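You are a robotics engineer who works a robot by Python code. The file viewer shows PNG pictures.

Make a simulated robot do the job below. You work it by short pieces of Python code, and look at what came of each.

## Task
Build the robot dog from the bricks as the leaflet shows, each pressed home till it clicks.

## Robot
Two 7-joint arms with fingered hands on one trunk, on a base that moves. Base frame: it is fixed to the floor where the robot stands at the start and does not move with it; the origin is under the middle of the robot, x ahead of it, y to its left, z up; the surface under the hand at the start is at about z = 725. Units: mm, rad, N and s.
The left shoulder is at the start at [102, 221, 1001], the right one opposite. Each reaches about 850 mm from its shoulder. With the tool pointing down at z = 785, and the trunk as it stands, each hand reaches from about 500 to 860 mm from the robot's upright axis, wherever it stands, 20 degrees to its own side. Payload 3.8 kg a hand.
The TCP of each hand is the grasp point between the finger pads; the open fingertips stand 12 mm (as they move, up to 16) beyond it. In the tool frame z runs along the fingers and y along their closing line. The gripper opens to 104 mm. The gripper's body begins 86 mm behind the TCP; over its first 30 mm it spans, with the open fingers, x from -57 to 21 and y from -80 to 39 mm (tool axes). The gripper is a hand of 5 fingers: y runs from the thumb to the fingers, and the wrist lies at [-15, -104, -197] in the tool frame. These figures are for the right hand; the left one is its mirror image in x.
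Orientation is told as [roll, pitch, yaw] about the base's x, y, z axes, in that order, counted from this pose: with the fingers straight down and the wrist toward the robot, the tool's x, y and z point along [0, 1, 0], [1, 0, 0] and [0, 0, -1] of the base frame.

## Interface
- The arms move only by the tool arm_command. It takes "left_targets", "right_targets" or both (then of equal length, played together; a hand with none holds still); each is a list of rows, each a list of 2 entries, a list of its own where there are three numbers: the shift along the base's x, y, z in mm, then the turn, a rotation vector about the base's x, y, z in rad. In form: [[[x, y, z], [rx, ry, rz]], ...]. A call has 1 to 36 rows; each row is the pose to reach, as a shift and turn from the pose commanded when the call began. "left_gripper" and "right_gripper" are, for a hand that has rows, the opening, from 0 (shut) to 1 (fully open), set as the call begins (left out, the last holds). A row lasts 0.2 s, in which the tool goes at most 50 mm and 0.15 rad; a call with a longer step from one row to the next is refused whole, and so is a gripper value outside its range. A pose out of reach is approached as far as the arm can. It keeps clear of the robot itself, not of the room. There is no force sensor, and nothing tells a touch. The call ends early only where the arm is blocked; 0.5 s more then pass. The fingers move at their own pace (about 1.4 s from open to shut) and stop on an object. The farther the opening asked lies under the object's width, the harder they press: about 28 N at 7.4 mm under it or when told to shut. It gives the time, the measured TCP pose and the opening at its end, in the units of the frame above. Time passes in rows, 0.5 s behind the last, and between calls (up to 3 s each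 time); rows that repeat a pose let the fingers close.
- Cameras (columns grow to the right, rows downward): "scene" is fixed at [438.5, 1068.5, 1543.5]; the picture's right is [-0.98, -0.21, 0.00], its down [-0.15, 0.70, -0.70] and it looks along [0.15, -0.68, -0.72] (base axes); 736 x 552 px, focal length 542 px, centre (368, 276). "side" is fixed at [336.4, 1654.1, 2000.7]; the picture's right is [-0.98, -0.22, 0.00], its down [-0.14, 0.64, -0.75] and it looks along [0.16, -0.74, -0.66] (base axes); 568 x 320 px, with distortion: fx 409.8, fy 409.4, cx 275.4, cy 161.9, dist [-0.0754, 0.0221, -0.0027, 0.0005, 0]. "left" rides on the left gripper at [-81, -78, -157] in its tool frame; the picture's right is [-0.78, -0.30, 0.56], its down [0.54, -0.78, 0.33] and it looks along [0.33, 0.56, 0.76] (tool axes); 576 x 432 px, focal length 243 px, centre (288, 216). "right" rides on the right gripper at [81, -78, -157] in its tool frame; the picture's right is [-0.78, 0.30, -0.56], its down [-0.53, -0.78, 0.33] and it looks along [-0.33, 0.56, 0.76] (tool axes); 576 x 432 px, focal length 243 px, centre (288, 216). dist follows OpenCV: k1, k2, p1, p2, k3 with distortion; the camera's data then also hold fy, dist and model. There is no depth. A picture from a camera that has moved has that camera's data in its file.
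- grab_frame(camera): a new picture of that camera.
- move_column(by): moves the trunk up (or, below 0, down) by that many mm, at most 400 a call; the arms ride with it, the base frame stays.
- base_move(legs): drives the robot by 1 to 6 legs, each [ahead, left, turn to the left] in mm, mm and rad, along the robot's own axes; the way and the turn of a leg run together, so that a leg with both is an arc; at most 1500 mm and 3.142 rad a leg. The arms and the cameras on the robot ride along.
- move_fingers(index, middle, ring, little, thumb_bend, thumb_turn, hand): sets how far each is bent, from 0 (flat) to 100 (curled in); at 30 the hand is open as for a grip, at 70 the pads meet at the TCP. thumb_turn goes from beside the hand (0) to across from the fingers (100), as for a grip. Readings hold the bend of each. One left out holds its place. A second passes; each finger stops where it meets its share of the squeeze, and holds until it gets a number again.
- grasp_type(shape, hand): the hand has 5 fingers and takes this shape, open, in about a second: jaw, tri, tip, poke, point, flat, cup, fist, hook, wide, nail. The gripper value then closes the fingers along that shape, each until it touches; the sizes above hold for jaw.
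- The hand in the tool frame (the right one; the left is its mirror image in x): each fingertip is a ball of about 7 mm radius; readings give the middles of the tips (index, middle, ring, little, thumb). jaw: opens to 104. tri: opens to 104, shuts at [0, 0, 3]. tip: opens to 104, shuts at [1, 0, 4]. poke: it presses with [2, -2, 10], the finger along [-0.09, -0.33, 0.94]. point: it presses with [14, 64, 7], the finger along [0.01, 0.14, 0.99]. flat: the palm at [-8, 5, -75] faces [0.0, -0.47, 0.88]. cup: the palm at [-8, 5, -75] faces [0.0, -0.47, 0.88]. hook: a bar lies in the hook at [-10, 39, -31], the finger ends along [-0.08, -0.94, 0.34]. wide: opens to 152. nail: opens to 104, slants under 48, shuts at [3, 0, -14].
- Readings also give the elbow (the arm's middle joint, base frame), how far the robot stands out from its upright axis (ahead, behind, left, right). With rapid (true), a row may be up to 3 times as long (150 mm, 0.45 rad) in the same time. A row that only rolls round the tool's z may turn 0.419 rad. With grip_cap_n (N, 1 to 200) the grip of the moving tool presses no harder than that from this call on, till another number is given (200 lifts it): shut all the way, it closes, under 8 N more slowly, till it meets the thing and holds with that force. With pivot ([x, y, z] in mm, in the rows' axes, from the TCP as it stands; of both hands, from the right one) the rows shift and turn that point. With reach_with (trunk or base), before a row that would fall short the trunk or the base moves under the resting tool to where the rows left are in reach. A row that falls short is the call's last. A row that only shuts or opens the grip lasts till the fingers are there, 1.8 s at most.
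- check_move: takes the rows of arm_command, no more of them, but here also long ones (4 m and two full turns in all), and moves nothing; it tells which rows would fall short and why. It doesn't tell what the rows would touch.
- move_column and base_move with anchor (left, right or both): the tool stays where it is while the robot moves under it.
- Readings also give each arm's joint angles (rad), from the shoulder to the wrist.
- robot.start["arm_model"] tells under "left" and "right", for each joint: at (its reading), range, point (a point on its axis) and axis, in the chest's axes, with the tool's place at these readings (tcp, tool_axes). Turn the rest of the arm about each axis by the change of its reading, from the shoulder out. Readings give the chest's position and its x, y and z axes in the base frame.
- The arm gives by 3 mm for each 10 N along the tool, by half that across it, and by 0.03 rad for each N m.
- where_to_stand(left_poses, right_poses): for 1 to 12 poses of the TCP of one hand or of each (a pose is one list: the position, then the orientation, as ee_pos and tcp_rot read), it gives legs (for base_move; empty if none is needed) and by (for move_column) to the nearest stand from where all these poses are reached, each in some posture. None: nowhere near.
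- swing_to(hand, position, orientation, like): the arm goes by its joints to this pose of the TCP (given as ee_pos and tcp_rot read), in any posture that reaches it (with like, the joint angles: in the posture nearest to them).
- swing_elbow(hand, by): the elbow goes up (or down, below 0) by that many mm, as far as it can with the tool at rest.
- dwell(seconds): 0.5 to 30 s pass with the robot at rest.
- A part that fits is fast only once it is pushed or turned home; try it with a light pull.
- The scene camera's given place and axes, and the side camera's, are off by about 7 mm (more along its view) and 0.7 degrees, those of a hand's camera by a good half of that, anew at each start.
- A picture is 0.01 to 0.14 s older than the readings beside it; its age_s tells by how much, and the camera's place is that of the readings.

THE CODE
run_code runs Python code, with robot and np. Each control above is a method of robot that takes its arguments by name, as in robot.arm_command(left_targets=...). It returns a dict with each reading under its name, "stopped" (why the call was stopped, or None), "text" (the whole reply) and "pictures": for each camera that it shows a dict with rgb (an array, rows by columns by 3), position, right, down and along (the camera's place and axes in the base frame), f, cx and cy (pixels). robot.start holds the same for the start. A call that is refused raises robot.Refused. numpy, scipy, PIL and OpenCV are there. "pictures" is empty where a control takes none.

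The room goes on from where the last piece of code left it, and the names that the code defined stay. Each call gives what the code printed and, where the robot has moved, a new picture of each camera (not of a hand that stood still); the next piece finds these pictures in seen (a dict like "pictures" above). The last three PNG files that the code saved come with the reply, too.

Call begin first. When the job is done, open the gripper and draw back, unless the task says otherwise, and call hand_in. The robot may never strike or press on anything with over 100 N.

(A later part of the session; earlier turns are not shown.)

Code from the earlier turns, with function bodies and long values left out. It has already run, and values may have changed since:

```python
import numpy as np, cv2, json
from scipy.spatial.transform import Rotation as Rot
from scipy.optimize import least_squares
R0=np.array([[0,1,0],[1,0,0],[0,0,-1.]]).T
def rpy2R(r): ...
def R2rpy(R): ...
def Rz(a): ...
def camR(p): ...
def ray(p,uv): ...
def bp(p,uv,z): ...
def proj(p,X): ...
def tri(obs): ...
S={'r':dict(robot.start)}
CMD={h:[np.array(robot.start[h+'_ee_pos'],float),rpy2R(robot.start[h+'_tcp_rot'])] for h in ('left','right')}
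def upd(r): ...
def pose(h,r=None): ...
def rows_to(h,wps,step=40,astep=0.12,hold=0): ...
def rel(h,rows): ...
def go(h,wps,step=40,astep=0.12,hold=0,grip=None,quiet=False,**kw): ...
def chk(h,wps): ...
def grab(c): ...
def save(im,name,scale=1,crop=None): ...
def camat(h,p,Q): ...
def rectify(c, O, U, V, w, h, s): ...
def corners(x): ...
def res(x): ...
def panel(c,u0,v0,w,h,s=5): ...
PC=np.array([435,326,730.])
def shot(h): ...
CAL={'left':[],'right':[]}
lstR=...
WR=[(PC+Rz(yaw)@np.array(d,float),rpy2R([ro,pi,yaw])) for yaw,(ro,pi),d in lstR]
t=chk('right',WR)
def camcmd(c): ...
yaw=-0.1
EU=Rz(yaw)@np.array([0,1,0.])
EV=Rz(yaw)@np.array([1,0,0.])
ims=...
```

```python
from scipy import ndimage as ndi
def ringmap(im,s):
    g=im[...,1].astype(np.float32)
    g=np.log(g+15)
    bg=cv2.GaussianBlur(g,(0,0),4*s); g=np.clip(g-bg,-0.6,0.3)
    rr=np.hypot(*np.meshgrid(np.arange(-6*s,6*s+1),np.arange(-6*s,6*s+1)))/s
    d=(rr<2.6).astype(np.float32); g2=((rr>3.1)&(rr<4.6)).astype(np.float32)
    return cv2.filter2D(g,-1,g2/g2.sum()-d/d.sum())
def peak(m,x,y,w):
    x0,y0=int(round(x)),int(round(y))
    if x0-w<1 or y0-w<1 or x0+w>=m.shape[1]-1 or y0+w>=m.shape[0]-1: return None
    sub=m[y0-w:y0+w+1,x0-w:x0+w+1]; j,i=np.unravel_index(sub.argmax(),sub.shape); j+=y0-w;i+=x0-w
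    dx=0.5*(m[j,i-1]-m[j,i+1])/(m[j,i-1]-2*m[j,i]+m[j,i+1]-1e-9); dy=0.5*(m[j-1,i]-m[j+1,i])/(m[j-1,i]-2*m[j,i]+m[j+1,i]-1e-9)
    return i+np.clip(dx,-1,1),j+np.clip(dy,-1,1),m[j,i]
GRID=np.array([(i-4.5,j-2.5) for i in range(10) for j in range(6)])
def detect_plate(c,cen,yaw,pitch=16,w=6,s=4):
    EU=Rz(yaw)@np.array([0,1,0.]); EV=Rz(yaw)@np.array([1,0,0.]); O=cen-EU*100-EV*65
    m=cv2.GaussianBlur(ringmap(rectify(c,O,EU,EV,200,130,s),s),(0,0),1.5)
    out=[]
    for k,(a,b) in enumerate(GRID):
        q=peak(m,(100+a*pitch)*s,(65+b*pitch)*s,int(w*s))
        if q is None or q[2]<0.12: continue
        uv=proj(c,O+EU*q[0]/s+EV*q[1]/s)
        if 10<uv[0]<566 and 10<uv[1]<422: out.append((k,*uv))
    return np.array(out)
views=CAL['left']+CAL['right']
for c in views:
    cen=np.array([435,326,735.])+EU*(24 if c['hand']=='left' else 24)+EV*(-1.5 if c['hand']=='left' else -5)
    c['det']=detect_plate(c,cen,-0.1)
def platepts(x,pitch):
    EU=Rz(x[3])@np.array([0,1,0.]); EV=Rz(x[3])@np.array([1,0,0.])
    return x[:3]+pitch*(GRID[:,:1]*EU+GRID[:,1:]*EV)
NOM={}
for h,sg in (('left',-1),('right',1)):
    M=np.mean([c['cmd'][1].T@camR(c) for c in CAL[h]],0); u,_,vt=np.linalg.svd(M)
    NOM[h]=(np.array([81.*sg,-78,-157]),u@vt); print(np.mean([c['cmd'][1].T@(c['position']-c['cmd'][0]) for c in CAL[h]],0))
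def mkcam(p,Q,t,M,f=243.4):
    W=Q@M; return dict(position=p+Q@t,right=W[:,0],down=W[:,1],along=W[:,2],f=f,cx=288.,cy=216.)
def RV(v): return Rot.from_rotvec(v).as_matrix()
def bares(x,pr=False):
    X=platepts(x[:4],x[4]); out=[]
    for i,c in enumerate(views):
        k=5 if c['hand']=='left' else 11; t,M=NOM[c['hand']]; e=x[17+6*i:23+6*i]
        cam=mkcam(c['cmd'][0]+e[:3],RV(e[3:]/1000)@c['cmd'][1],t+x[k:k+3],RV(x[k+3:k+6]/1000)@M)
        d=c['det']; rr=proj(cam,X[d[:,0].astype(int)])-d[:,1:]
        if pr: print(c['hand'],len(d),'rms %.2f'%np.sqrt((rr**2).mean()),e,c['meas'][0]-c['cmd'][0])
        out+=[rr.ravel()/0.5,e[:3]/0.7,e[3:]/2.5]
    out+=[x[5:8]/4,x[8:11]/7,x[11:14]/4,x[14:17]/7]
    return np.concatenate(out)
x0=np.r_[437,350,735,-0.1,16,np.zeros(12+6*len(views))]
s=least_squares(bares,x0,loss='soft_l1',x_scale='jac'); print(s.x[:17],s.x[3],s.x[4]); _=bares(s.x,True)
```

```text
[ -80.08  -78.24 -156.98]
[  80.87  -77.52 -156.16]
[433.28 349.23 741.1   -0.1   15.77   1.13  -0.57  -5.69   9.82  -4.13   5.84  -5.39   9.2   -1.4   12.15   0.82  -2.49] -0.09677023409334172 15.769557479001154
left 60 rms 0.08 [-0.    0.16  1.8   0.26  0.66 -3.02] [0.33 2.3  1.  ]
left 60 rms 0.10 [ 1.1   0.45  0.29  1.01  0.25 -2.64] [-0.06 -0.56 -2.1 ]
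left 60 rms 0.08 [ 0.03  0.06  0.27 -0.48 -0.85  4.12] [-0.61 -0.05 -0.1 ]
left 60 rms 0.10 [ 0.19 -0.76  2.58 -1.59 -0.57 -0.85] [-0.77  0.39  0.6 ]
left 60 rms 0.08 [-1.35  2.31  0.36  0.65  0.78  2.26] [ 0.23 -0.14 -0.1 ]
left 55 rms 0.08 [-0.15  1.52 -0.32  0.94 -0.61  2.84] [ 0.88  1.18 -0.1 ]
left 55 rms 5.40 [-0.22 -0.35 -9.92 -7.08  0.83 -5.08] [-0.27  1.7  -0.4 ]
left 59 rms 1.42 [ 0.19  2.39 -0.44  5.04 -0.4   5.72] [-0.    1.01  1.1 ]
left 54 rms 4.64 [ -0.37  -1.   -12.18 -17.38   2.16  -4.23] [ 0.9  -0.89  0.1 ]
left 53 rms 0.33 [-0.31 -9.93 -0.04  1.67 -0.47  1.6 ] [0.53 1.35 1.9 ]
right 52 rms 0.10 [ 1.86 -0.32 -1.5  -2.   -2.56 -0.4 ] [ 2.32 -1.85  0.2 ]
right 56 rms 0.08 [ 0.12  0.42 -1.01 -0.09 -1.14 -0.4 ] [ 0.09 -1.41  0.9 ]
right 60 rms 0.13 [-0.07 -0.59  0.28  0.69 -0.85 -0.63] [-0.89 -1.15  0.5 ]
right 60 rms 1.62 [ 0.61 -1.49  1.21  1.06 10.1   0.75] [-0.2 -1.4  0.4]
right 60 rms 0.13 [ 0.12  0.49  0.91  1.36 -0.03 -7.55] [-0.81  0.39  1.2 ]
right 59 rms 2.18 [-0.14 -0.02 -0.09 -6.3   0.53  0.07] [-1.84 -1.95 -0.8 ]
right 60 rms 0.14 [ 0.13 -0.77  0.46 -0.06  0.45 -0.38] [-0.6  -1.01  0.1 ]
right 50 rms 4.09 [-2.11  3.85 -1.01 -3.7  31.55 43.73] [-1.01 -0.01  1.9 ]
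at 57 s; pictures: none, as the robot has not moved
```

```python
def detect_plate2(c,cen,yaw,pitch=16,R=15,s=4):
    EU=Rz(yaw)@np.array([0,1,0.]); EV=Rz(yaw)@np.array([1,0,0.]); O=cen-EU*100-EV*65
    m=cv2.GaussianBlur(ringmap(rectify(c,O,EU,EV,200,130,s),s),(0,0),4)
    acc=0
    for a,b in GRID:
        x,y=int(round((100+a*pitch)*s)),int(round((65+b*pitch)*s)); acc=acc+m[y-R*s:y+R*s+1,x-R*s:x+R*s+1]
    j,i=np.unravel_index(acc.argmax(),acc.shape); sh=(i/s-R,j/s-R)
    return detect_plate(c,cen+EU*sh[0]+EV*sh[1],yaw,pitch,w=3.5),sh
for c in views:
    c['det'],sh=detect_plate2(c,np.array([435,349,735.]),-0.1,15.85); print(sh,end=' ')
s=least_squares(bares,x0,loss='soft_l1',x_scale='jac'); print(s.x[:17],s.x[3],s.x[4]); _=bares(s.x,True)
```

```text
(np.float64(2.0), np.float64(1.0)) (np.float64(2.5), np.float64(0.5)) (np.float64(3.0), np.float64(1.75)) (np.float64(2.5), np.float64(-1.75)) (np.float64(-2.5), np.float64(2.5)) (np.float64(-3.75), np.float64(3.25)) (np.float64(-6.5), np.float64(0.25)) (np.float64(-6.0), np.float64(-0.75)) (np.float64(-6.5), np.float64(-0.75)) (np.float64(-8.25), np.float64(-0.75)) (np.float64(4.75), np.float64(-7.0)) (np.float64(4.25), np.float64(-8.5)) (np.float64(2.75), np.float64(-8.75)) (np.float64(1.25), np.float64(-10.0)) (np.float64(0.75), np.float64(-9.0)) (np.float64(1.5), np.float64(-9.25)) (np.float64(-1.0), np.float64(-9.75)) (np.float64(0.5), np.float64(-11.0)) [430.42 347.34 737.1   -0.1   15.86  -1.62  -3.78  -4.12  10.01  -1.81   4.55  -5.77   3.44   2.78   1.81   0.8    0.94] -0.09759294453897356 15.864812707757602
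left 60 rms 0.08 [ 0.02  0.63  0.72  0.13  0.63 -4.82] [0.33 2.3  1.  ]
left 60 rms 0.10 [ 0.73  0.82 -0.66  1.1   0.67 -3.98] [-0.06 -0.56 -2.1 ]
left 60 rms 0.08 [-0.09 -0.15 -0.38 -1.04 -0.65  2.41] [-0.61 -0.05 -0.1 ]
left 60 rms 0.10 [ 0.31 -0.34  0.9  -1.46 -0.63 -1.68] [-0.77  0.39  0.6 ]
left 60 rms 0.07 [-0.54  0.1  -0.57  0.48  0.24  0.63] [ 0.23 -0.14 -0.1 ]
left 55 rms 0.07 [ 0.25 -0.34 -0.56  0.01 -1.14  0.67] [ 0.88  1.18 -0.1 ]
left 60 rms 0.08 [-0.69  0.86 -0.08  0.72  0.46  0.96] [-0.27  1.7  -0.4 ]
left 60 rms 0.11 [-0.18 -0.23  0.42 -0.06  0.77  2.11] [-0.    1.01  1.1 ]
left 60 rms 0.10 [ 0.03 -0.22  0.11  0.02 -0.01  0.77] [ 0.9  -0.89  0.1 ]
left 59 rms 0.09 [ 0.59  0.58  0.37 -0.15 -0.58 -0.65] [0.53 1.35 1.9 ]
right 52 rms 0.08 [ 1.7  -1.58 -0.52 -3.08 -1.13  1.57] [ 2.32 -1.85  0.2 ]
right 56 rms 0.08 [ 0.2  -0.13 -0.4  -1.17  0.46  1.71] [ 0.09 -1.41  0.9 ]
right 60 rms 0.07 [ 0.04 -0.23 -0.12 -0.38 -0.16  0.51] [-0.89 -1.15  0.5 ]
right 60 rms 0.09 [-0.02 -0.71  0.61  0.9   0.8  -2.16] [-0.2 -1.4  0.4]
right 60 rms 0.09 [-0.17  0.72  0.44  1.69  1.11 -3.77] [-0.81  0.39  1.2 ]
right 54 rms 0.08 [-1.29 -0.27 -0.33 -1.84  0.39  0.71] [-1.84 -1.95 -0.8 ]
right 60 rms 0.09 [-1.03  0.48  0.05  0.24  1.43  0.32] [-0.6  -1.01  0.1 ]
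right 56 rms 0.07 [ 0.17 -0.04  0.23  0.53 -0.49 -0.7 ] [-1.01 -0.01  1.9 ]
at 57 s; pictures: none, as the robot has not moved
```

```python
def slerpR(A,B,w): return RV(Rot.from_matrix(B@A.T).as_rotvec()*w)@A
def src(c,wp,wc,wr):
    p,Q=c['cmd']; pm,Qm=c['meas']; t,M=NOM[c['hand']]
    Qc=camR(c)@M.T; pc=c['position']-Qc@t
    rv=(Rot.from_matrix(Qm@Q.T).as_rotvec()*wr[0]+Rot.from_matrix(Qc@Q.T).as_rotvec()*wr[1])
    return p+wp*(pm-p)+wc*(pc-p),RV(rv)@Q
def runba(wp,wc,wr,sp=0.7,sr=2.5):
    PS=[src(c,wp,wc,wr) for c in views]
    def f(x):
        X=platepts(x[:4],x[4]); out=[]
        for i,c in enumerate(views):
            k=5 if c['hand']=='left' else 11; t,M=NOM[c['hand']]; e=x[17+6*i:23+6*i]
            cam=mkcam(PS[i][0]+e[:3],RV(e[3:]/1000)@PS[i][1],t+x[k:k+3],RV(x[k+3:k+6]/1000)@M)
            d=c['det']; rr=proj(cam,X[d[:,0].astype(int)])-d[:,1:]
            out+=[rr.ravel()/0.3,e[:3]/sp,e[3:]/sr]
        out+=[x[5:8]/4,x[8:11]/7,x[11:14]/4,x[14:17]/7]
        return np.concatenate(out)
    q=least_squares(f,s.x,x_scale='jac'); e=q.x[17:].reshape(-1,6)
    cov=np.linalg.inv(q.jac.T@q.jac)
    print(wp,wc,wr,'rms',np.sqrt((e**2).mean(0)),q.x[:17],'pitch %.3f'%q.x[4]); return q,np.sqrt(np.diag(cov))[:17]
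for a in [(0,0,(0,0)),(1,0,(1,0)),(0,1,(0,1)),(0.33,0.33,(0.33,0.33)),(0.5,0,(0.5,0)),(0,0.5,(0,0.5))]:
    q,sd=runba(*a)
print(sd)
for c in views[:10]:
    p,Q=src(c,0,1,(0,1)); print(p-c['cmd'][0],c['meas'][0]-c['cmd'][0],Rot.from_matrix(Q@c['cmd'][1].T).as_rotvec()*1000,Rot.from_matrix(c['meas'][1]@c['cmd'][1].T).as_rotvec()*1000)
```

```text
0 0 (0, 0) rms [0.63 0.59 0.49 1.39 1.27 2.21] [430.49 347.38 737.47  -0.1   15.85  -1.45  -3.66  -4.25  10.3   -1.96   5.09  -5.75   3.74   2.68   2.13   0.94   1.28] pitch 15.845
1 0 (1, 0) rms [0.36 0.75 0.55 0.99 0.66 1.22] [430.6  347.6  735.    -0.1   16.03  -2.22  -4.19  -4.15   9.42  -0.61   2.5   -5.96   3.78   2.99   1.79   0.73  -1.94] pitch 16.030
0 1 (0, 1) rms [0.53 0.48 0.52 0.76 0.7  0.83] [430.82 347.83 735.91  -0.1   16.05  -1.96  -4.32  -5.71  10.04  -1.98   5.67  -6.06   2.77   0.35   2.51   1.28   1.81] pitch 16.050
0.33 0.33 (0.33, 0.33) rms [0.35 0.37 0.31 0.68 0.74 1.02] [430.64 347.6  736.16  -0.1   15.97  -1.87  -4.05  -4.7    9.92  -1.52   4.43  -5.92   3.44   2.01   2.14   0.98   0.4 ] pitch 15.973
0.5 0 (0.5, 0) rms [0.35 0.49 0.35 0.77 0.86 1.31] [430.54 347.48 736.25  -0.1   15.94  -1.83  -3.92  -4.2    9.86  -1.29   3.8   -5.85   3.76   2.83   1.95   0.83  -0.33] pitch 15.937
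0 0.5 (0, 0.5) rms [0.47 0.46 0.42 0.93 0.86 1.29] [430.66 347.6  736.7   -0.1   15.95  -1.7   -3.99  -4.98  10.17  -1.97   5.38  -5.9    3.26   1.51   2.31   1.11   1.55] pitch 15.947
[0.34 0.36 1.52 0.   0.09 0.49 0.61 1.13 1.3  1.3  3.22 0.55 0.64 1.14 1.38 1.31 3.24]
[0.33 1.35 0.62] [0.33 2.3  1.  ] [ 0.44  3.14 -2.98] [-2.19  1.8  -5.  ]
[ 0.89  1.86 -0.92] [-0.06 -0.56 -2.1 ] [ 1.77  1.09 -3.46] [-0.19  1.99 -5.  ]
[0.33 0.57 0.05] [-0.61 -0.05 -0.1 ] [-2.3  -4.75  3.05] [-3.57 -4.39  3.99]
[-1.57  0.8   1.07] [-0.77  0.39  0.6 ] [-1.7  -4.35 -2.2 ] [-1.53 -4.17 -1.51]
[ 0.44  1.   -0.58] [ 0.23 -0.14 -0.1 ] [0.35 0.78 0.76] [1.16 2.94 4.  ]
[ 1.07  0.13 -0.84] [ 0.88  1.18 -0.1 ] [-0.58 -0.53  2.02] [-0. -0.  0.]
[ 0.64  1.42 -0.21] [-0.27  1.7  -0.4 ] [2.65 0.31 1.84] [3.57 4.39 2.01]
[0.07 1.45 0.53] [-0.    1.01  1.1 ] [1.82 2.74 2.41] [1.79 2.19 1.  ]
[ 0.98  0.71 -0.11] [ 0.9  -0.89  0.1 ] [-0.06 -0.9   0.58] [-1.2   1.89 -0.  ]
[ 0.8  -0.49  0.62] [0.53 1.35 1.9 ] [-0.41 -3.25 -2.49] [-0.8  -2.09 -2.  ]
at 57 s; pictures: none, as the robot has not moved
```

```python
def src2(c): return src(c,0.35,0.38,(0.35,0.5))
PS=[src2(c) for c in views]
def f(x):
    X=platepts(x[:4],16.); out=[[x[4]-16]]
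    for i,c in enumerate(views):
        k=5 if c['hand']=='left' else 11; t,M=NOM[c['hand']]; e=x[17+6*i:23+6*i]
        cam=mkcam(PS[i][0]+e[:3],RV(e[3:]/1000)@PS[i][1],t+x[k:k+3],RV(x[k+3:k+6]/1000)@M)
        d=c['det']; rr=proj(cam,X[d[:,0].astype(int)])-d[:,1:]
        out+=[rr.ravel()/0.3,e[:3]/0.45,e[3:]/1.2]
    out+=[x[5:8]/4,x[8:11]/7,x[11:14]/4,x[14:17]/7]
    return np.concatenate(out)
q=least_squares(f,s.x,x_scale='jac'); print(q.x[:17],q.x[3]); BAX=q.x.copy()
HE={h:(NOM[h][0]+q.x[k:k+3],RV(q.x[k+3:k+6]/1000)@NOM[h][1]) for h,k in (('left',5),('right',11))}
for i,c in enumerate(views):
    e=q.x[17+6*i:23+6*i]; c['tp']=(PS[i][0]+e[:3],RV(e[3:]/1000)@PS[i][1]); c['cam']=mkcam(*c['tp'],*HE[c['hand']]); c['cam']['rgb']=c['rgb']
def shot(h):
    c=grab(h); c['cmd']=(CMD[h][0].copy(),CMD[h][1].copy()); c['meas']=pose(h); c['hand']=h
    c['tips']=np.array(S['r'][h+'_fingertips']); c['tp']=src2(c); c['cam']=mkcam(*c['tp'],*HE[h]); c['cam']['rgb']=c['rgb']; return c
LIB=r'''
BH=19.2; SH=4.5; SR=4.7; SRI=2.8
ANG=np.linspace(0,2*np.pi,24,endpoint=False); CIRC=np.stack([np.cos(ANG),np.sin(ANG),0*ANG],1)
def part(nu,nv,t,R,kind='brick',h=None):
    return dict(nu=nu,nv=nv,t=np.array(t,float),R=np.array(R,float),kind=kind,h=h or BH)
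def studs(P):
    nu,nv=P['nu'],P['nv']
    return np.array([((i-(nu-1)/2)*16,(j-(nv-1)/2)*16,P['h']) for i in range(nu if P['kind']!='slope' else 1) for j in range(nv)])
def faces(P):
    a,b,h=P['nu']*8-0.1,P['nv']*8-0.1,P['h']
    if P['kind']=='round':
        r=7.8; F=[(0,CIRC*r+[0,0,h],(0,0,1))]
        return F
    if P['kind']=='slope':
        l=SLOPE_LIP
        return [(0,[(-a,-b,h),(0,-b,h),(0,b,h),(-a,b,h)],(0,0,1)),(5,[(0,-b,h),(a,-b,l),(a,b,l),(0,b,h)],(h-l,0,a)),
          (1,[(a,-b,0),(a,b,0),(a,b,l),(a,-b,l)],(1,0,0)),(2,[(-a,-b,0),(-a,b,0),(-a,b,h),(-a,-b,h)],(-1,0,0)),
          (3,[(-a,b,0),(a,b,0),(a,b,l),(0,b,h),(-a,b,h)],(0,1,0)),(4,[(-a,-b,0),(a,-b,0),(a,-b,l),(0,-b,h),(-a,-b,h)],(0,-1,0))]
    return [(0,[(-a,-b,h),(a,-b,h),(a,b,h),(-a,b,h)],(0,0,1)),(1,[(a,-b,0),(a,b,0),(a,b,h),(a,-b,h)],(1,0,0)),(2,[(-a,-b,0),(-a,b,0),(-a,b,h),(-a,-b,h)],(-1,0,0)),
      (3,[(-a,b,0),(a,b,0),(a,b,h),(-a,b,h)],(0,1,0)),(4,[(-a,-b,0),(a,-b,0),(a,-b,h),(-a,-b,h)],(0,-1,0))]
SLOPE_LIP=4.
def corners3(P):
    a,b,h=P['nu']*8,P['nv']*8,P['h']+SH
    return np.array([(x,y,z) for x in (-a,a) for y in (-b,b) for z in (0,h)])@P['R'].T+P['t']
def render(parts,cam,roi,ss=4):
    x0,y0,x1,y1=roi; lab=np.zeros(((y1-y0)*ss,(x1-x0)*ss),np.uint16)
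    W=np.array([cam['right'],cam['down'],cam['along']]).T; cp=np.asarray(cam['position'],float)
    def key(i):
        P=parts[i]; return (P.get('ord',0),round(P['t'][2]/8),-np.linalg.norm(P['t']-cp))
    for i in sorted(range(len(parts)),key=key):
        P=parts[i]; A=P['R'].T@W; o=(P['t']-cp)@W; cl=P['R'].T@(cp-P['t']); base=1+i*10
        def pr(X):
            q=np.asarray(X,float)@A+o
            u=np.stack([(cam['cx']+cam['f']*q[...,0]/q[...,2]-x0)*ss-0.5,(cam['cy']+cam['f']*q[...,1]/q[...,2]-y0)*ss-0.5],-1)
            return np.round(np.clip(u,-3e4,3e4)*16).astype(np.int32)
        def fill(u,l): cv2.fillConvexPoly(lab,u,int(base+l),8,4)
        if P['kind']=='round':
            lo=pr(CIRC*7.8); hi=pr(CIRC*7.8+[0,0,P['h']]); a0=np.arctan2(cl[1],cl[0])
            for k in range(24):
                d=(ANG[k]+np.pi/24-a0+np.pi)%(2*np.pi)-np.pi
                if abs(d)<1.65: fill(np.array([lo[k],lo[(k+1)%24],hi[(k+1)%24],hi[k]]),1+int(np.clip((d+1.6)/0.8,0,3)))
        for l,V,n in faces(P):
            if (cl-np.asarray(V[0]))@np.asarray(n)>0: fill(pr(V),l)
        st=studs(P); st=st[np.argsort(-np.linalg.norm(st-cl,axis=1))]
        lo=pr(st[:,None]+CIRC*SR); hi=pr(st[:,None]+CIRC*SR+[0,0,SH]); ho=pr(st[:,None]+CIRC*SRI+[0,0,SH])
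        for k in range(len(st)):
            fill(cv2.convexHull(np.vstack([lo[k],hi[k]]))[:,0],6); fill(hi[k],7); fill(ho[k],8)
    return lab
def roi_of(parts,cam,m=7):
    u=np.vstack([proj(cam,corners3(P)) for P in parts]); H,Wd=cam['rgb'].shape[:2]
    return (int(max(0,u[:,0].min()-m)),int(max(0,u[:,1].min()-m)),int(min(Wd,u[:,0].max()+m+1)),int(min(H,u[:,1].max()+m+1)))
PSF=0.8
def tone(rgb): return np.sqrt(rgb.astype(np.float32)+8)*16
def wblur(r,w,s): return cv2.GaussianBlur(r*w[...,None],(0,0),s)/(cv2.GaussianBlur(w,(0,0),s)[...,None]+1e-3)
def colours(lab,img,w,ss,sig):
    H,Wd=img.shape[:2]; ids=np.flatnonzero(np.bincount(lab.ravel())); lut=np.zeros(ids.max()+1,np.int64); lut[ids]=np.arange(len(ids))
    pix=(np.arange(H*ss)[:,None]//ss)*Wd+np.arange(Wd*ss)[None]//ss
    A=np.bincount((lut[lab]*(H*Wd)+pix).ravel(),minlength=len(ids)*H*Wd).reshape(len(ids),H,Wd).astype(np.float32)/ss**2
    A=np.stack([cv2.GaussianBlur(a,(0,0),sig) for a in A]).reshape(len(ids),-1)
    Aw=A*w.ravel(); y=img.reshape(-1,3); m0=(Aw@y+1e-3*y.mean(0))/(Aw.sum(1)[:,None]+1e-3)
    C=np.linalg.solve(Aw@A.T+0.3*np.eye(len(ids)),Aw@y+0.3*m0)
    out=np.tile(y.mean(0),(400,1)).astype(np.float32); out[ids]=C; return out
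def synth(lab,C,shape,sig): return cv2.GaussianBlur(cv2.resize(C[lab],(shape[1],shape[0]),interpolation=cv2.INTER_AREA),(0,0),sig)
def fit(model,x0,steps,prior,vs,sched=((2.5,4),(1.4,3),(PSF,4)),ss=4,noise=4.):
    # model(x)-> list over views of (parts,cam); vs: list of dict(img,roi,mask); prior: sigmas
    x=np.array(x0,float); xp=x.copy(); steps=np.array(steps,float); prior=np.array(prior,float)
    for sig,nit in sched:
        ex=np.sqrt(max(sig**2-PSF**2,0)); D=[]
        for v in vs:
            a,b,c,d=v['roi']; im=tone(v['img']); im=cv2.GaussianBlur(im,(0,0),ex) if ex>0 else im
            m=v['mask'][b:d,a:c].astype(np.float32) if v.get('mask') is not None else np.ones((d-b,c-a),np.float32)
            D.append([im[b:d,a:c],m,m.copy()])
        s2=ss if sig<1.2 else 2
        for it in range(nit):
            Hs=np.diag(1/prior**2); g=-(x-xp)/prior**2; M0=model(x); cost=[]
            st=steps*max(1,sig/PSF*0.7)
            MM=[(model(x+np.eye(len(x))[k]*st[k]),model(x-np.eye(len(x))[k]*st[k])) for k in range(len(x))]
            for j,(v,(im,m,w)) in enumerate(zip(vs,D)):
                lab=render(*M0[j],v['roi'],s2); C=colours(lab,im,w,s2,sig); sy=synth(lab,C,im.shape,sig)
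                hp=3*sig+1; r=im-sy; r=r-wblur(r,w,hp); e=np.sqrt((r**2).mean(2))
                w=(m/(1+(e/(2.5*noise))**2)).astype(np.float32); D[j][2]=w; v['sy']=sy; v['w']=w; v['e']=float((e*m).sum()/(m.sum()+1e-6))
                J=np.zeros((len(x),r.size),np.float32)
                for k in v.get('vars',range(len(x))):
                    d=(synth(render(*MM[k][0][j],v['roi'],s2),C,im.shape,sig)-synth(render(*MM[k][1][j],v['roi'],s2),C,im.shape,sig))/np.float32(2*st[k])
                    J[k]=(d-wblur(d,w,hp)).ravel()
                ww=np.repeat(w.ravel(),3)/(noise**2*30*(sig/PSF)**2)
                Hs=Hs+(J*ww)@J.T; g=g+(J*ww)@r.ravel()
            dx=np.linalg.solve(Hs,g); x=x+dx*(1.3 if it<nit-1 else 1.0)
            if np.all(np.abs(dx)<0.08*steps): break
    return x,np.sqrt(np.diag(np.linalg.inv(Hs)))
def overlay(parts,cam,roi,k=5,mask=None,gain=1.0):
    a,b,c,d=roi; im=cv2.resize(cam['rgb'][b:d,a:c],None,fx=k,fy=k,interpolation=cv2.INTER_CUBIC)
    im=(255*(im/255.)**(0.7/gain)).astype(np.uint8)
    lab=render(parts,cam,roi,k).astype(int); lab=np.where((lab-1)%10==6,lab-6,lab); lab=np.where(((lab-1)%10==7)&(lab>0),lab-7,lab)
    e=(lab!=np.roll(lab,1,0))|(lab!=np.roll(lab,1,1)); e[0]=0; e[:,0]=0
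    if mask is not None: e&=cv2.resize(mask[b:d,a:c].astype(np.uint8),None,fx=k,fy=k,interpolation=cv2.INTER_NEAREST)>0
    im[e]=(0.4*im[e]+0.6*np.array([0,255,255])).astype(np.uint8); return im
def mosaic(ims,h=300):
    return np.hstack([cv2.resize(i,(max(1,int(i.shape[1]*h/i.shape[0])),h),interpolation=cv2.INTER_AREA) for i in ims])
'''
exec(LIB)
TZ=725.
# rough top view of the whole table from a calibration view
import time
def fit_table(vs,nu,nv,xy,yaw,kind='brick',freez=False):
    mk=lambda x:[part(nu,nv,[x[0],x[1],x[3]],Rz(x[2]),kind,h=x[4])]
    x0=[*xy,yaw,TZ,BH]
    V=[dict(img=c['rgb'],roi=roi_of(mk(x0),c['cam'],12),mask=c.get('mask')) for c in vs]
    if not freez:
        for v in V: v['vars']=[0,1,2]
    x,sd=fit(lambda x:[(mk(x),c['cam']) for c in vs],x0,[.4,.4,.02,.4,.4],[20,20,1,3 if freez else .01,3 if freez else .01],V)
    return x,sd,mosaic([overlay(mk(x),c['cam'],v['roi']) for c,v in zip(vs,V)],220),[round(v['e'],1) for v in V]
im=rectify(CAL['left'][7]['cam'],[300,500,744],[0,-1,0],[1,0,0],650,450,2)
save(im,'a.png')
```

```text
[430.68 347.67 735.92  -0.1   16.    -1.89  -4.28  -4.81   9.43  -1.34   4.84  -5.86   3.31   1.83   1.97   0.73   0.82] -0.09757585902474049
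at 57 s; pictures: a.png
```

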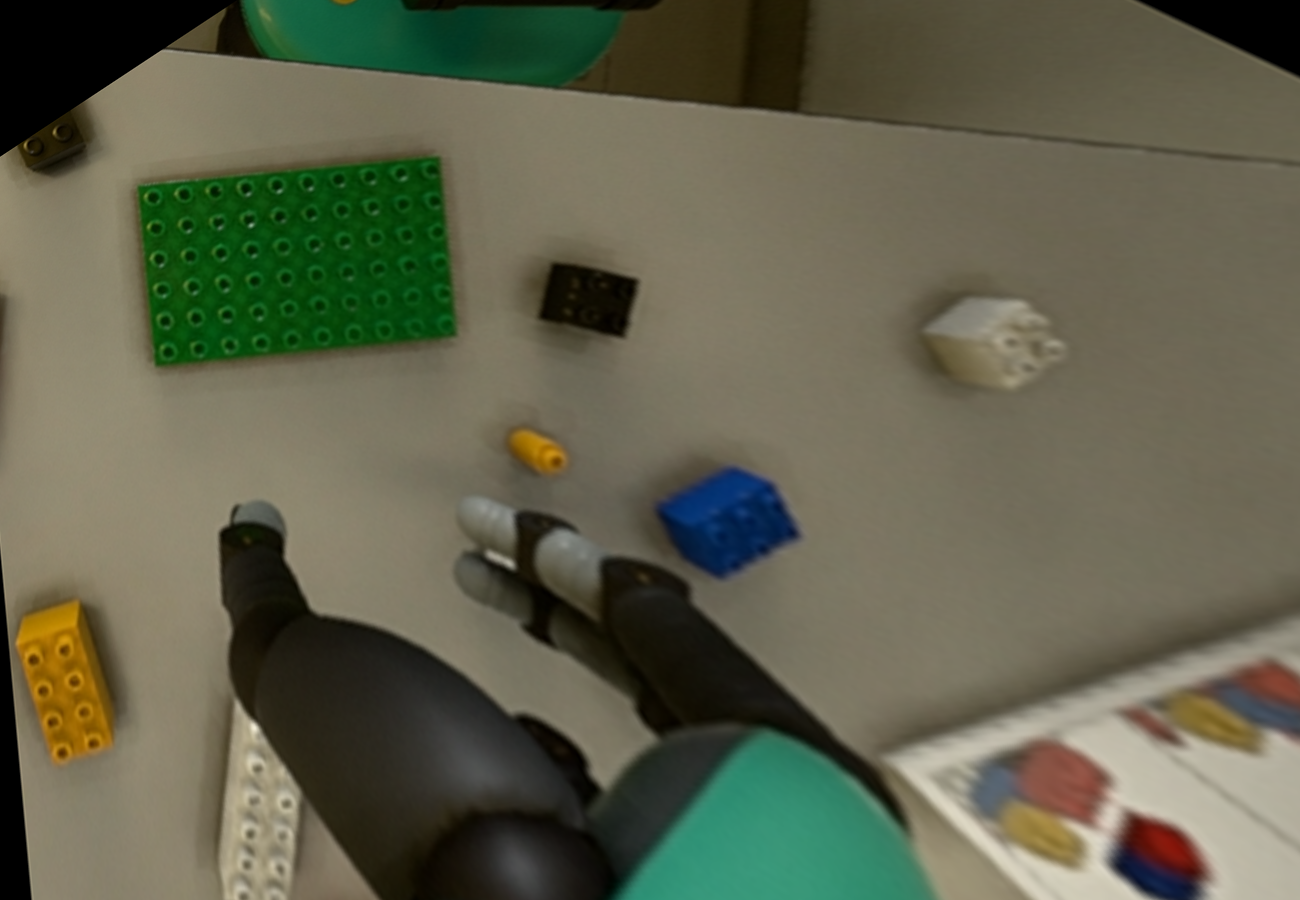

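```python
L,Rr=CAL['left'],CAL['right']
t0=time.time()
x,sd,m1,e=fit_table([L[1],L[4],L[6],Rr[3],Rr[6]],2,2,(451,202),0.2,freez=True); print(x,sd,e,time.time()-t0); BK0=x
x,sd,m2,e=fit_table([L[4],L[5],Rr[3],Rr[4]],3,2,(563,130),-0.9,freez=True); print(x,sd,e,time.time()-t0)
x,sd,m3,e=fit_table([L[0],L[1],L[2],L[4],L[5]],2,2,(595,235),0.0,freez=True); print(x,sd,e,time.time()-t0)
W_=max(m.shape[1] for m in (m1,m2,m3))
def vstack(ms):
    W_=max(m.shape[1] for m in ms); return np.vstack([np.pad(m,((0,0),(0,W_-m.shape[1]),(0,0))) for m in ms])
save(vstack([m1,m2,m3]),'a.png')
```

```text
[451.18 198.15   0.24 724.59  17.51] [0.02 0.03 0.   0.06 0.05] [3.3, 4.0, 3.0, 3.9, 4.5] 1.659360647201538
[562.38 129.34  -0.89 731.25   9.45] [0.1  0.11 0.   0.16 0.12] [7.7, 7.5, 7.2, 9.1] 2.7280771732330322
[587.97 230.09   0.41 727.39  16.98] [0.18 0.11 0.   0.27 0.18] [5.3, 4.5, 5.6, 4.3, 4.5] 3.900339365005493
at 57 s; pictures: a.png
```

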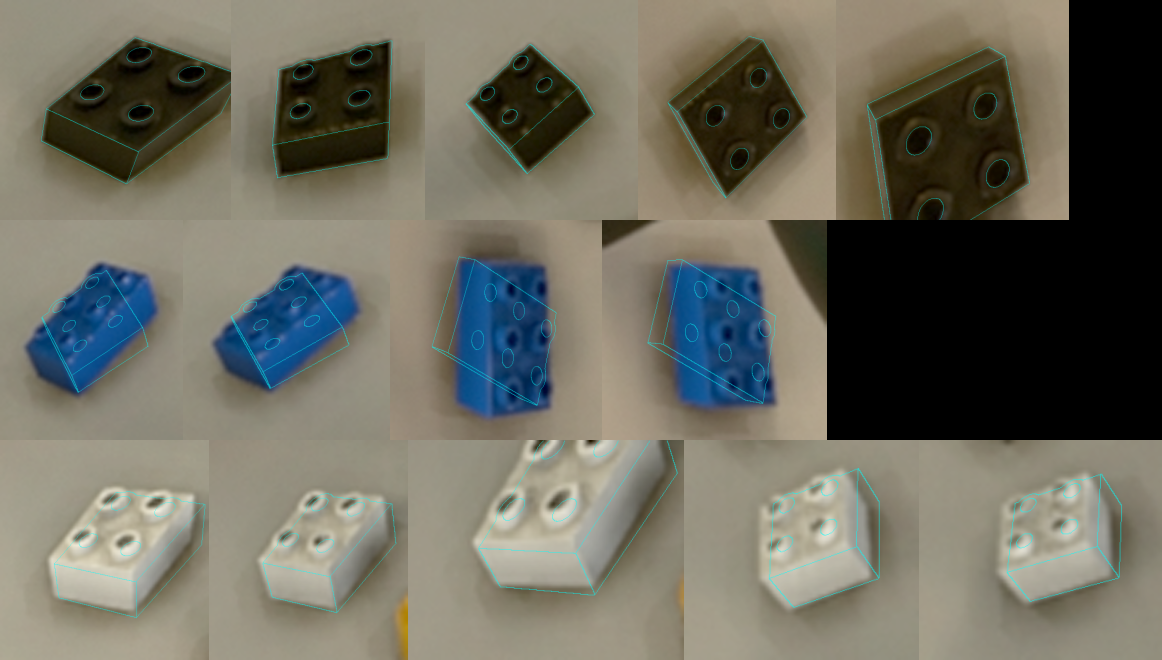

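```python
def coarse(c,nu,nv,xy,kind='brick',R=25,z=None,yaws=None):
    cam=c['cam']; z=TZ if z is None else z; im=tone(c['rgb'])
    per=np.pi/2 if (nu==nv and kind=='brick') else (2*np.pi if kind=='slope' else np.pi)
    if yaws is None: yaws=[0] if kind=='round' else np.arange(0,per,0.1 if nu<5 else 0.05)
    u0=proj(cam,[*xy,z+10]); Rp=int(np.abs(proj(cam,np.array([[xy[0]+a,xy[1]+b,z+10] for a,b in((R,0),(0,R),(-R,0),(0,-R))]))-u0).max())
    best=(-1,)
    imp=cv2.copyMakeBorder(im,200,200,200,200,cv2.BORDER_REPLICATE); ok=np.pad(c.get('mask',np.ones(im.shape[:2])).astype(np.float32),200)
    for yw in yaws:
        P=[part(nu,nv,[*xy,z],Rz(yw),kind)]; u=proj(cam,corners3(P[0])); roi=(int(u[:,0].min()-6),int(u[:,1].min()-6),int(u[:,0].max()+7),int(u[:,1].max()+7))
        m=(cv2.resize((render(P,cam,roi,2)>0).astype(np.float32),(roi[2]-roi[0],roi[3]-roi[1]),interpolation=cv2.INTER_AREA)>0.5).astype(np.uint8)
        k=np.ones((5,5),np.uint8); o=(cv2.dilate(m,k)-m).astype(np.float32); i=(m-cv2.erode(m,k)).astype(np.float32)
        sl=(slice(roi[1]+200-Rp,roi[3]+200+Rp),slice(roi[0]+200-Rp,roi[2]+200+Rp)); sub=imp[sl]; w=ok[sl]
        mt=lambda a,t: cv2.matchTemplate(np.ascontiguousarray(a),t,cv2.TM_CCORR)
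        ni,no=mt(w,i)+0.1*i.sum(),mt(w,o)+0.1*o.sum()
        ni0,no0=mt(w,i)+1e-3,mt(w,o)+1e-3
        sc=sum((mt(sub[...,q]*w,i)/ni0-mt(sub[...,q]*w,o)/no0)**2 for q in range(3))*(ni0/i.sum())*(no0/o.sum())
        j,ii=np.unravel_index(sc.argmax(),sc.shape)
        if sc[j,ii]>best[0]: best=(sc[j,ii],yw,u0+[ii-Rp,j-Rp])
    X=bp(cam,best[2],z+10); return X[:2],best[1]
def locate(vs,nu,nv,xy,kind='brick',R=25,freez=False,yaws=None):
    xy,yw=coarse(vs[0],nu,nv,xy,kind,R,yaws=yaws); xy,yw=coarse(vs[0],nu,nv,xy,kind,6,yaws=yaws)
    return fit_table(vs,nu,nv,xy,yw,kind,freez)
ms=[]
x,sd,m,e=locate([L[4],L[5],Rr[3],Rr[4]],3,2,(563,130),freez=True); print(x,sd,e); ms.append(m); BL23=x
x,sd,m,e=locate([L[0],L[1],L[2],L[4],L[5]],2,2,(595,235),freez=True); print(x,sd,e); ms.append(m); W22=x
x,sd,m,e=locate([Rr[3],Rr[4],Rr[5],Rr[6],L[7],Rr[1]],4,2,(650,470),freez=True); print(x,sd,e); ms.append(m); Y24=x
x,sd,m,e=locate([Rr[3],Rr[4],Rr[5],Rr[6],L[4]],6,2,(495,535),freez=True); print(x,sd,e); ms.append(m); R26=x
save(vstack(ms),'a.png')
```

```text
[566.93 125.1    1.08 724.15  17.36] [0.07 0.07 0.   0.11 0.07] [3.2, 3.3, 5.1, 6.1]
[589.04 228.42   0.49 726.17  18.18] [0.18 0.11 0.   0.23 0.14] [5.9, 5.1, 7.2, 5.6, 6.2]
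[647.05 467.06   2.84 722.16  20.15] [0.09 0.06 0.   0.11 0.09] [4.0, 4.1, 4.2, 7.2, 6.3, 4.8]
[492.53 530.46   0.12 717.4   25.21] [0.02 0.04 0.   0.06 0.04] [5.4, 5.8, 5.5, 5.1, 5.6]
at 57 s; pictures: a.png
```

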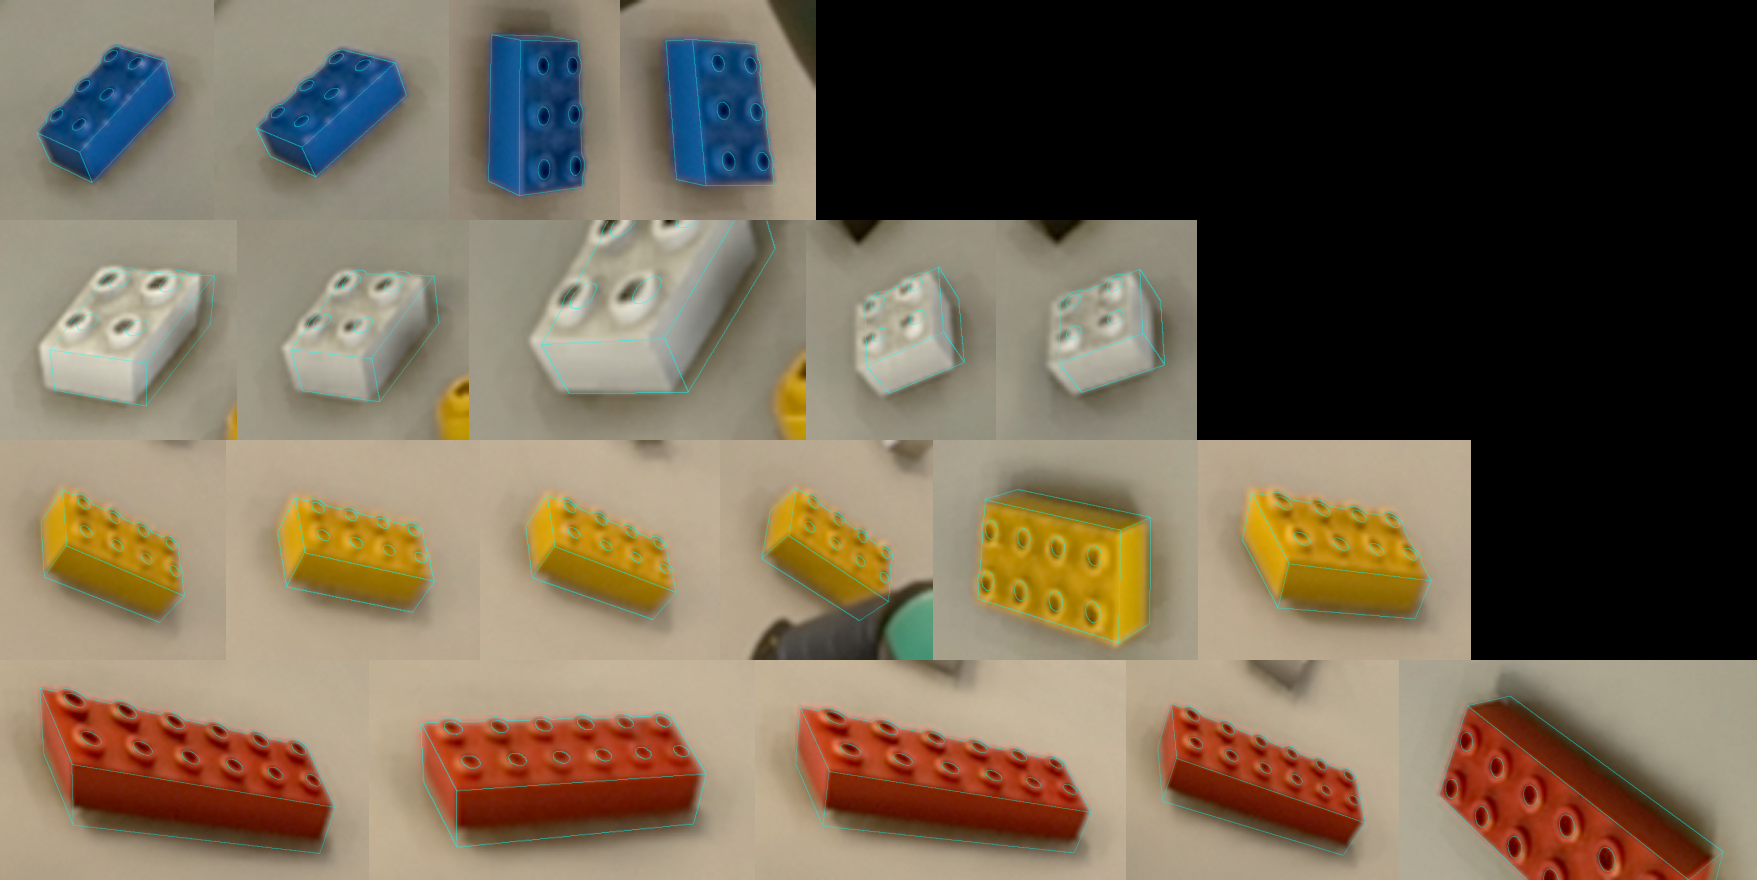

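```python
LIB2=r'''
def hpimg(c):
    if 'hp' not in c:
        im=tone(c['rgb']); c['hp']=im-cv2.GaussianBlur(im,(0,0),2.2)
    return c['hp']
def escore(c,P,cam,Rp):
    # explained edge energy of parts P for all pixel shifts within Rp
    hp=hpimg(c)
    if c.get('mask') is not None: hp=hp*c['mask'][...,None].astype(np.float32)
    hp=np.pad(hp,((300,300),(300,300),(0,0)))
    u=np.vstack([proj(cam,corners3(p)) for p in P]); roi=(int(u[:,0].min()-6),int(u[:,1].min()-6),int(u[:,0].max()+7),int(u[:,1].max()+7))
    lab=render(P,cam,roi,3); T=[]
    for l in np.unique(lab):
        if l==0: continue
        a=cv2.GaussianBlur(cv2.resize((lab==l).astype(np.float32),(roi[2]-roi[0],roi[3]-roi[1]),interpolation=cv2.INTER_AREA),(0,0),1.0)
        T.append(a-cv2.GaussianBlur(a,(0,0),2.2))
    A=np.array(T).reshape(len(T),-1); Gi=np.linalg.inv(A@A.T+0.3*np.eye(len(T)))
    sub=hp[roi[1]+300-Rp:roi[3]+300+Rp,roi[0]+300-Rp:roi[2]+300+Rp]; sc=0
    for q in range(3):
        ch=np.ascontiguousarray(sub[...,q]); b=np.array([cv2.matchTemplate(ch,t,cv2.TM_CCORR) for t in T])
        sc=sc+np.einsum('iab,ij,jab->ab',b,Gi,b)
    return sc
def coarse(c,nu,nv,xy,kind='brick',R=25,z=None,yaws=None):
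    cam=c['cam']; z=TZ if z is None else z
    per=np.pi/2 if (nu==nv and kind=='brick') else (2*np.pi if kind=='slope' else np.pi)
    if yaws is None: yaws=[0] if kind=='round' else np.arange(0,per,0.08 if nu<5 else 0.04)
    u0=proj(cam,[*xy,z+12]); Rp=int(min(90,np.abs(proj(cam,np.array([[xy[0]+a,xy[1]+b,z+12] for a,b in((R,0),(0,R),(-R,0),(0,-R))]))-u0).max()))+1
    best=(-1,)
    for yw in yaws:
        sc=escore(c,[part(nu,nv,[*xy,z],Rz(yw),kind)],cam,Rp); j,i=np.unravel_index(sc.argmax(),sc.shape)
        if sc[j,i]>best[0]: best=(sc[j,i],yw,u0+[i-Rp,j-Rp])
    return bp(cam,best[2],z+12)[:2],best[1]
def fit_table(vs,nu,nv,xy,yaw,kind='brick',freez=False):
    mk=lambda x:[part(nu,nv,[x[0],x[1],x[3]],Rz(x[2]),kind,h=x[4]-x[3])]
    x0=[*xy,yaw,TZ,TZ+BH]
    V=[dict(img=c['rgb'],roi=roi_of(mk(x0),c['cam'],8),mask=c.get('mask')) for c in vs]
    if not freez:
        for v in V: v['vars']=[0,1,2]
    x,sd=fit(lambda x:[(mk(x),c['cam']) for c in vs],x0,[.4,.4,.02,.4,.4],[20,20,1,3 if freez else .01,3 if freez else .01],V,sched=((1.1,3),(PSF,5)))
    return x,sd,mosaic([overlay(mk(x),c['cam'],v['roi']) for c,v in zip(vs,V)],150),[round(v['e'],1) for v in V]
'''
exec(LIB2)
TZ=723.2
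ms=[]
for vs,nu,nv,xy in [([L[1],L[4],L[6],Rr[3],Rr[6]],2,2,(451,202)),([L[4],L[5],Rr[3],Rr[4]],3,2,(563,130)),([L[0],L[1],L[2],L[4],L[5]],2,2,(595,235)),([Rr[3],Rr[4],Rr[5],L[7],Rr[1]],4,2,(650,470)),([Rr[4],Rr[5],Rr[6],L[4]],6,2,(495,535))]:
    x,sd,m,e=locate(vs,nu,nv,xy,freez=True); print(x,sd,e); ms.append(m)
save(vstack(ms),'a.png')
```

```text
[451.18 198.15   0.24 724.6  742.1 ] [0.02 0.03 0.   0.06 0.05] [3.8, 4.5, 3.6, 4.3, 4.8]
[566.85 125.17   1.08 724.28 741.65] [0.07 0.07 0.   0.11 0.09] [3.8, 3.9, 5.4, 6.6]
[593.22 229.8    0.48 725.57 743.54] [0.13 0.06 0.   0.2  0.13] [4.9, 5.0, 6.0, 4.5, 5.2]
[648.19 468.19   2.84 722.98 741.75] [0.09 0.05 0.   0.12 0.09] [4.8, 5.5, 4.9, 6.6, 5.8]
[492.62 530.46   0.12 721.49 742.63] [0.03 0.05 0.   0.07 0.05] [7.6, 6.8, 6.0, 7.0]
at 57 s; pictures: a.png
```

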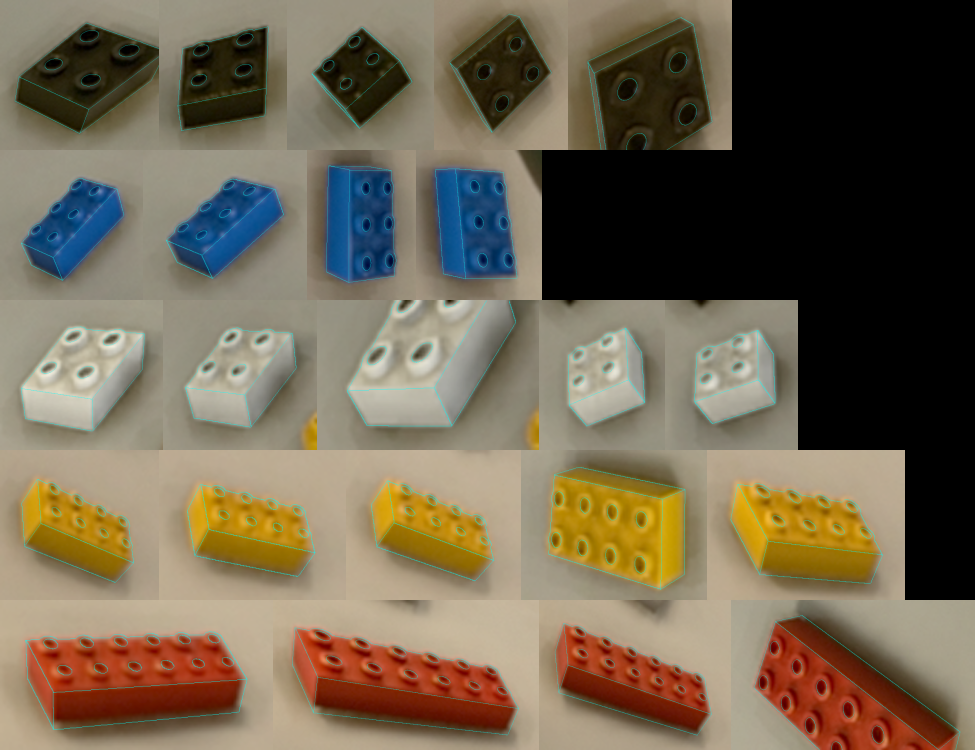

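```python
LIB=LIB.replace("a,b,h=P['nu']*8-0.1,P['nv']*8-0.1,P['h']","a,b,h=P['nu']*8-P.get('gap',0.25),P['nv']*8-P.get('gap',0.25),P['h']")
exec(LIB); exec(LIB2)
def sizefit(vs,nu,nv,x0,z0,z1):
    def mk(x):
        P=part(nu,nv,[x[0],x[1],x[3]],Rz(x[2]),h=x[4]-x[3]); P['gap']=x[5]; return [P]
    x0=[*x0,z0,z1,0.2]
    V=[dict(img=c['rgb'],roi=roi_of(mk(x0),c['cam'],8)) for c in vs]
    x,sd=fit(lambda x:[(mk(x),c['cam']) for c in vs],x0,[.4,.4,.02,.4,.4,.3],[20,20,1,3,3,2],V,sched=((PSF,8),))
    return x,np.mean([v['e'] for v in V])
for name,tn in (('sqrt',lambda rgb:np.sqrt(rgb.astype(np.float32)+8)*16),('id',lambda rgb:rgb.astype(np.float32)*0.8),('lin',lambda rgb:(rgb.astype(np.float32)/255)**2.2*255)):
    tone=tn
    for PSF in (0.8,):
        print(name,PSF,sizefit([L[1],L[4],L[5],L[6],Rr[3],Rr[5],Rr[6],Rr[7]],2,2,(451.2,198.1,0.24),724,742.2),sizefit([L[0],L[1],L[2],L[4],L[5],Rr[0]],2,2,(593.2,229.8,0.48),724,742.2))
tone=lambda rgb:rgb.astype(np.float32)*0.8
for PSF in (0.5,0.65,0.8,1.0): print(PSF,sizefit([L[4],L[6]],2,2,(451.2,198.1,0.24),724,742.2),sizefit([Rr[3],Rr[6]],2,2,(451.2,198.1,0.24),724,742.2))
PSF=0.8
print(sizefit([L[1],L[6],Rr[2],Rr[4]],10,6,(430.68,347.67,-0.0976+np.pi/2),724,731.4))
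```

```text
sqrt 0.8 (array([450.93, 198.6 ,   0.24, 724.61, 743.35,   0.57]), np.float64(3.9636307656764984)) (array([593.22, 229.81,   0.48, 725.5 , 743.56,   0.16]), np.float64(4.951973597208659))
id 0.8 (array([451.  , 198.49,   0.24, 724.42, 743.15,   0.44]), np.float64(2.959521561861038)) (array([593.31, 229.78,   0.48, 725.45, 743.43,   0.18]), np.float64(5.220207532246907))
lin 0.8 (array([451.06, 198.34,   0.24, 723.96, 743.15,   0.21]), np.float64(1.84621661901474)) (array([593.33, 229.77,   0.48, 725.62, 743.38,   0.2 ]), np.float64(5.569188912709554))
0.5 (array([450.97, 197.79,   0.24, 723.77, 742.17,   0.51]), np.float64(2.3623921871185303)) (array([451.01, 198.92,   0.24, 724.55, 744.78,   0.85]), np.float64(2.590246081352234))
0.65 (array([450.82, 198.26,   0.24, 724.29, 742.74,   0.56]), np.float64(2.562959313392639)) (array([451.51, 198.48,   0.24, 722.1 , 743.39,   0.82]), np.float64(2.962303400039673))
0.8 (array([450.86, 198.17,   0.24, 724.16, 742.61,   0.51]), np.float64(2.8245967626571655)) (array([451.28, 198.8 ,   0.24, 722.79, 744.54,   0.91]), np.float64(3.2853519916534424))
1.0 (array([450.72, 198.56,   0.24, 724.41, 743.06,   0.51]), np.float64(3.203924536705017)) (array([451.36, 198.74,   0.24, 722.03, 744.59,   0.87]), np.float64(3.7291537523269653))
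(array([430.74, 347.65,   1.47, 721.93, 731.06,   0.4 ]), np.float64(3.5719338059425354))
at 57 s; pictures: none, as the robot has not moved
```

```python
LIB=LIB.replace("P.get('gap',0.25)","P.get('gap',0.2)")
LIB=LIB.replace("def tone(rgb): return np.sqrt(rgb.astype(np.float32)+8)*16","def tone(rgb): return np.sqrt(rgb.astype(np.float32)+8)*16\ndef lin(rgb): return ((rgb.astype(np.float32)/255)**2.2).astype(np.float32)")
LIB=LIB.replace("im=tone(v['img']); im=cv2.GaussianBlur(im,(0,0),ex)","im=lin(v['img']); im=cv2.GaussianBlur(im,(0,0),ex)")
LIB=LIB.replace("hp=3*sig+1; r=im-sy;","hp=3*sig+1; sc=(95*(cv2.GaussianBlur(im,(0,0),1.5)+0.012)**-0.545).astype(np.float32); r=(im-sy)*sc;")
LIB=LIB.replace("/np.float32(2*st[k])","*sc/np.float32(2*st[k])")
LIB=LIB.replace("PSF=0.8","PSF=0.7")
exec(LIB); exec(LIB2); TZ=724.0
x,sd,m,e=locate([L[1],L[4],L[6],Rr[3],Rr[6]],2,2,(451,202),freez=True); print(x,sd,e)
ASM=dict(t=np.array([430.7,347.67,731.1]),yaw=-0.0976-np.pi/2)
RPARK=(np.array([450,-130,920.]),R0)
r=go('right',[([470,100,900],Rz(0.3)@R0),RPARK])
Qg=Rz(0.24-np.pi/2)@R0
r=go('left',[([451,300,860],Qg),([451.1,198.3,790],Qg)],hold=3,grip=0.55)
c=shot('left')
x,sd,m,e=locate([c],2,2,(451,198),R=8); print(x,sd,e); save(m,'a.png',2)
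print(r['left_fingertips'],r['left_joint angles'],r['left_elbow'])
```

```text
[451.05 198.33   0.24 722.86 743.22] [0.03 0.04 0.   0.11 0.08] [2.8, 3.1, 2.8, 3.4, 3.1]
right at [ 449.8 -129.8  919.9] err [-0.2  0.2 -0.1] rot err mrad [-1. -0.  2.] w 51.4
left at [449.5 200.4 788.5] err [-1.6  2.1 -1.5] rot err mrad [-1.44  1.71 -3.2 ] w 55.9
[450.73 198.13   0.24 724.   743.2 ] [0.06 0.06 0.01 0.01 0.01] [4.2]
[[-8.4, 35.6, 3.7], [8.8, 36.4, 4.5], [25.0, -7.4, -54.4], [37.8, -9.5, -62.2], [0.0, -36.7, 2.7]] [-0.25, 1.995, 0.36, 2.126, 2.328, -0.719, -0.97] [190.7, 480.2, 1105.7]
at 64 s; pictures: scene, right, left, side, a.png
```

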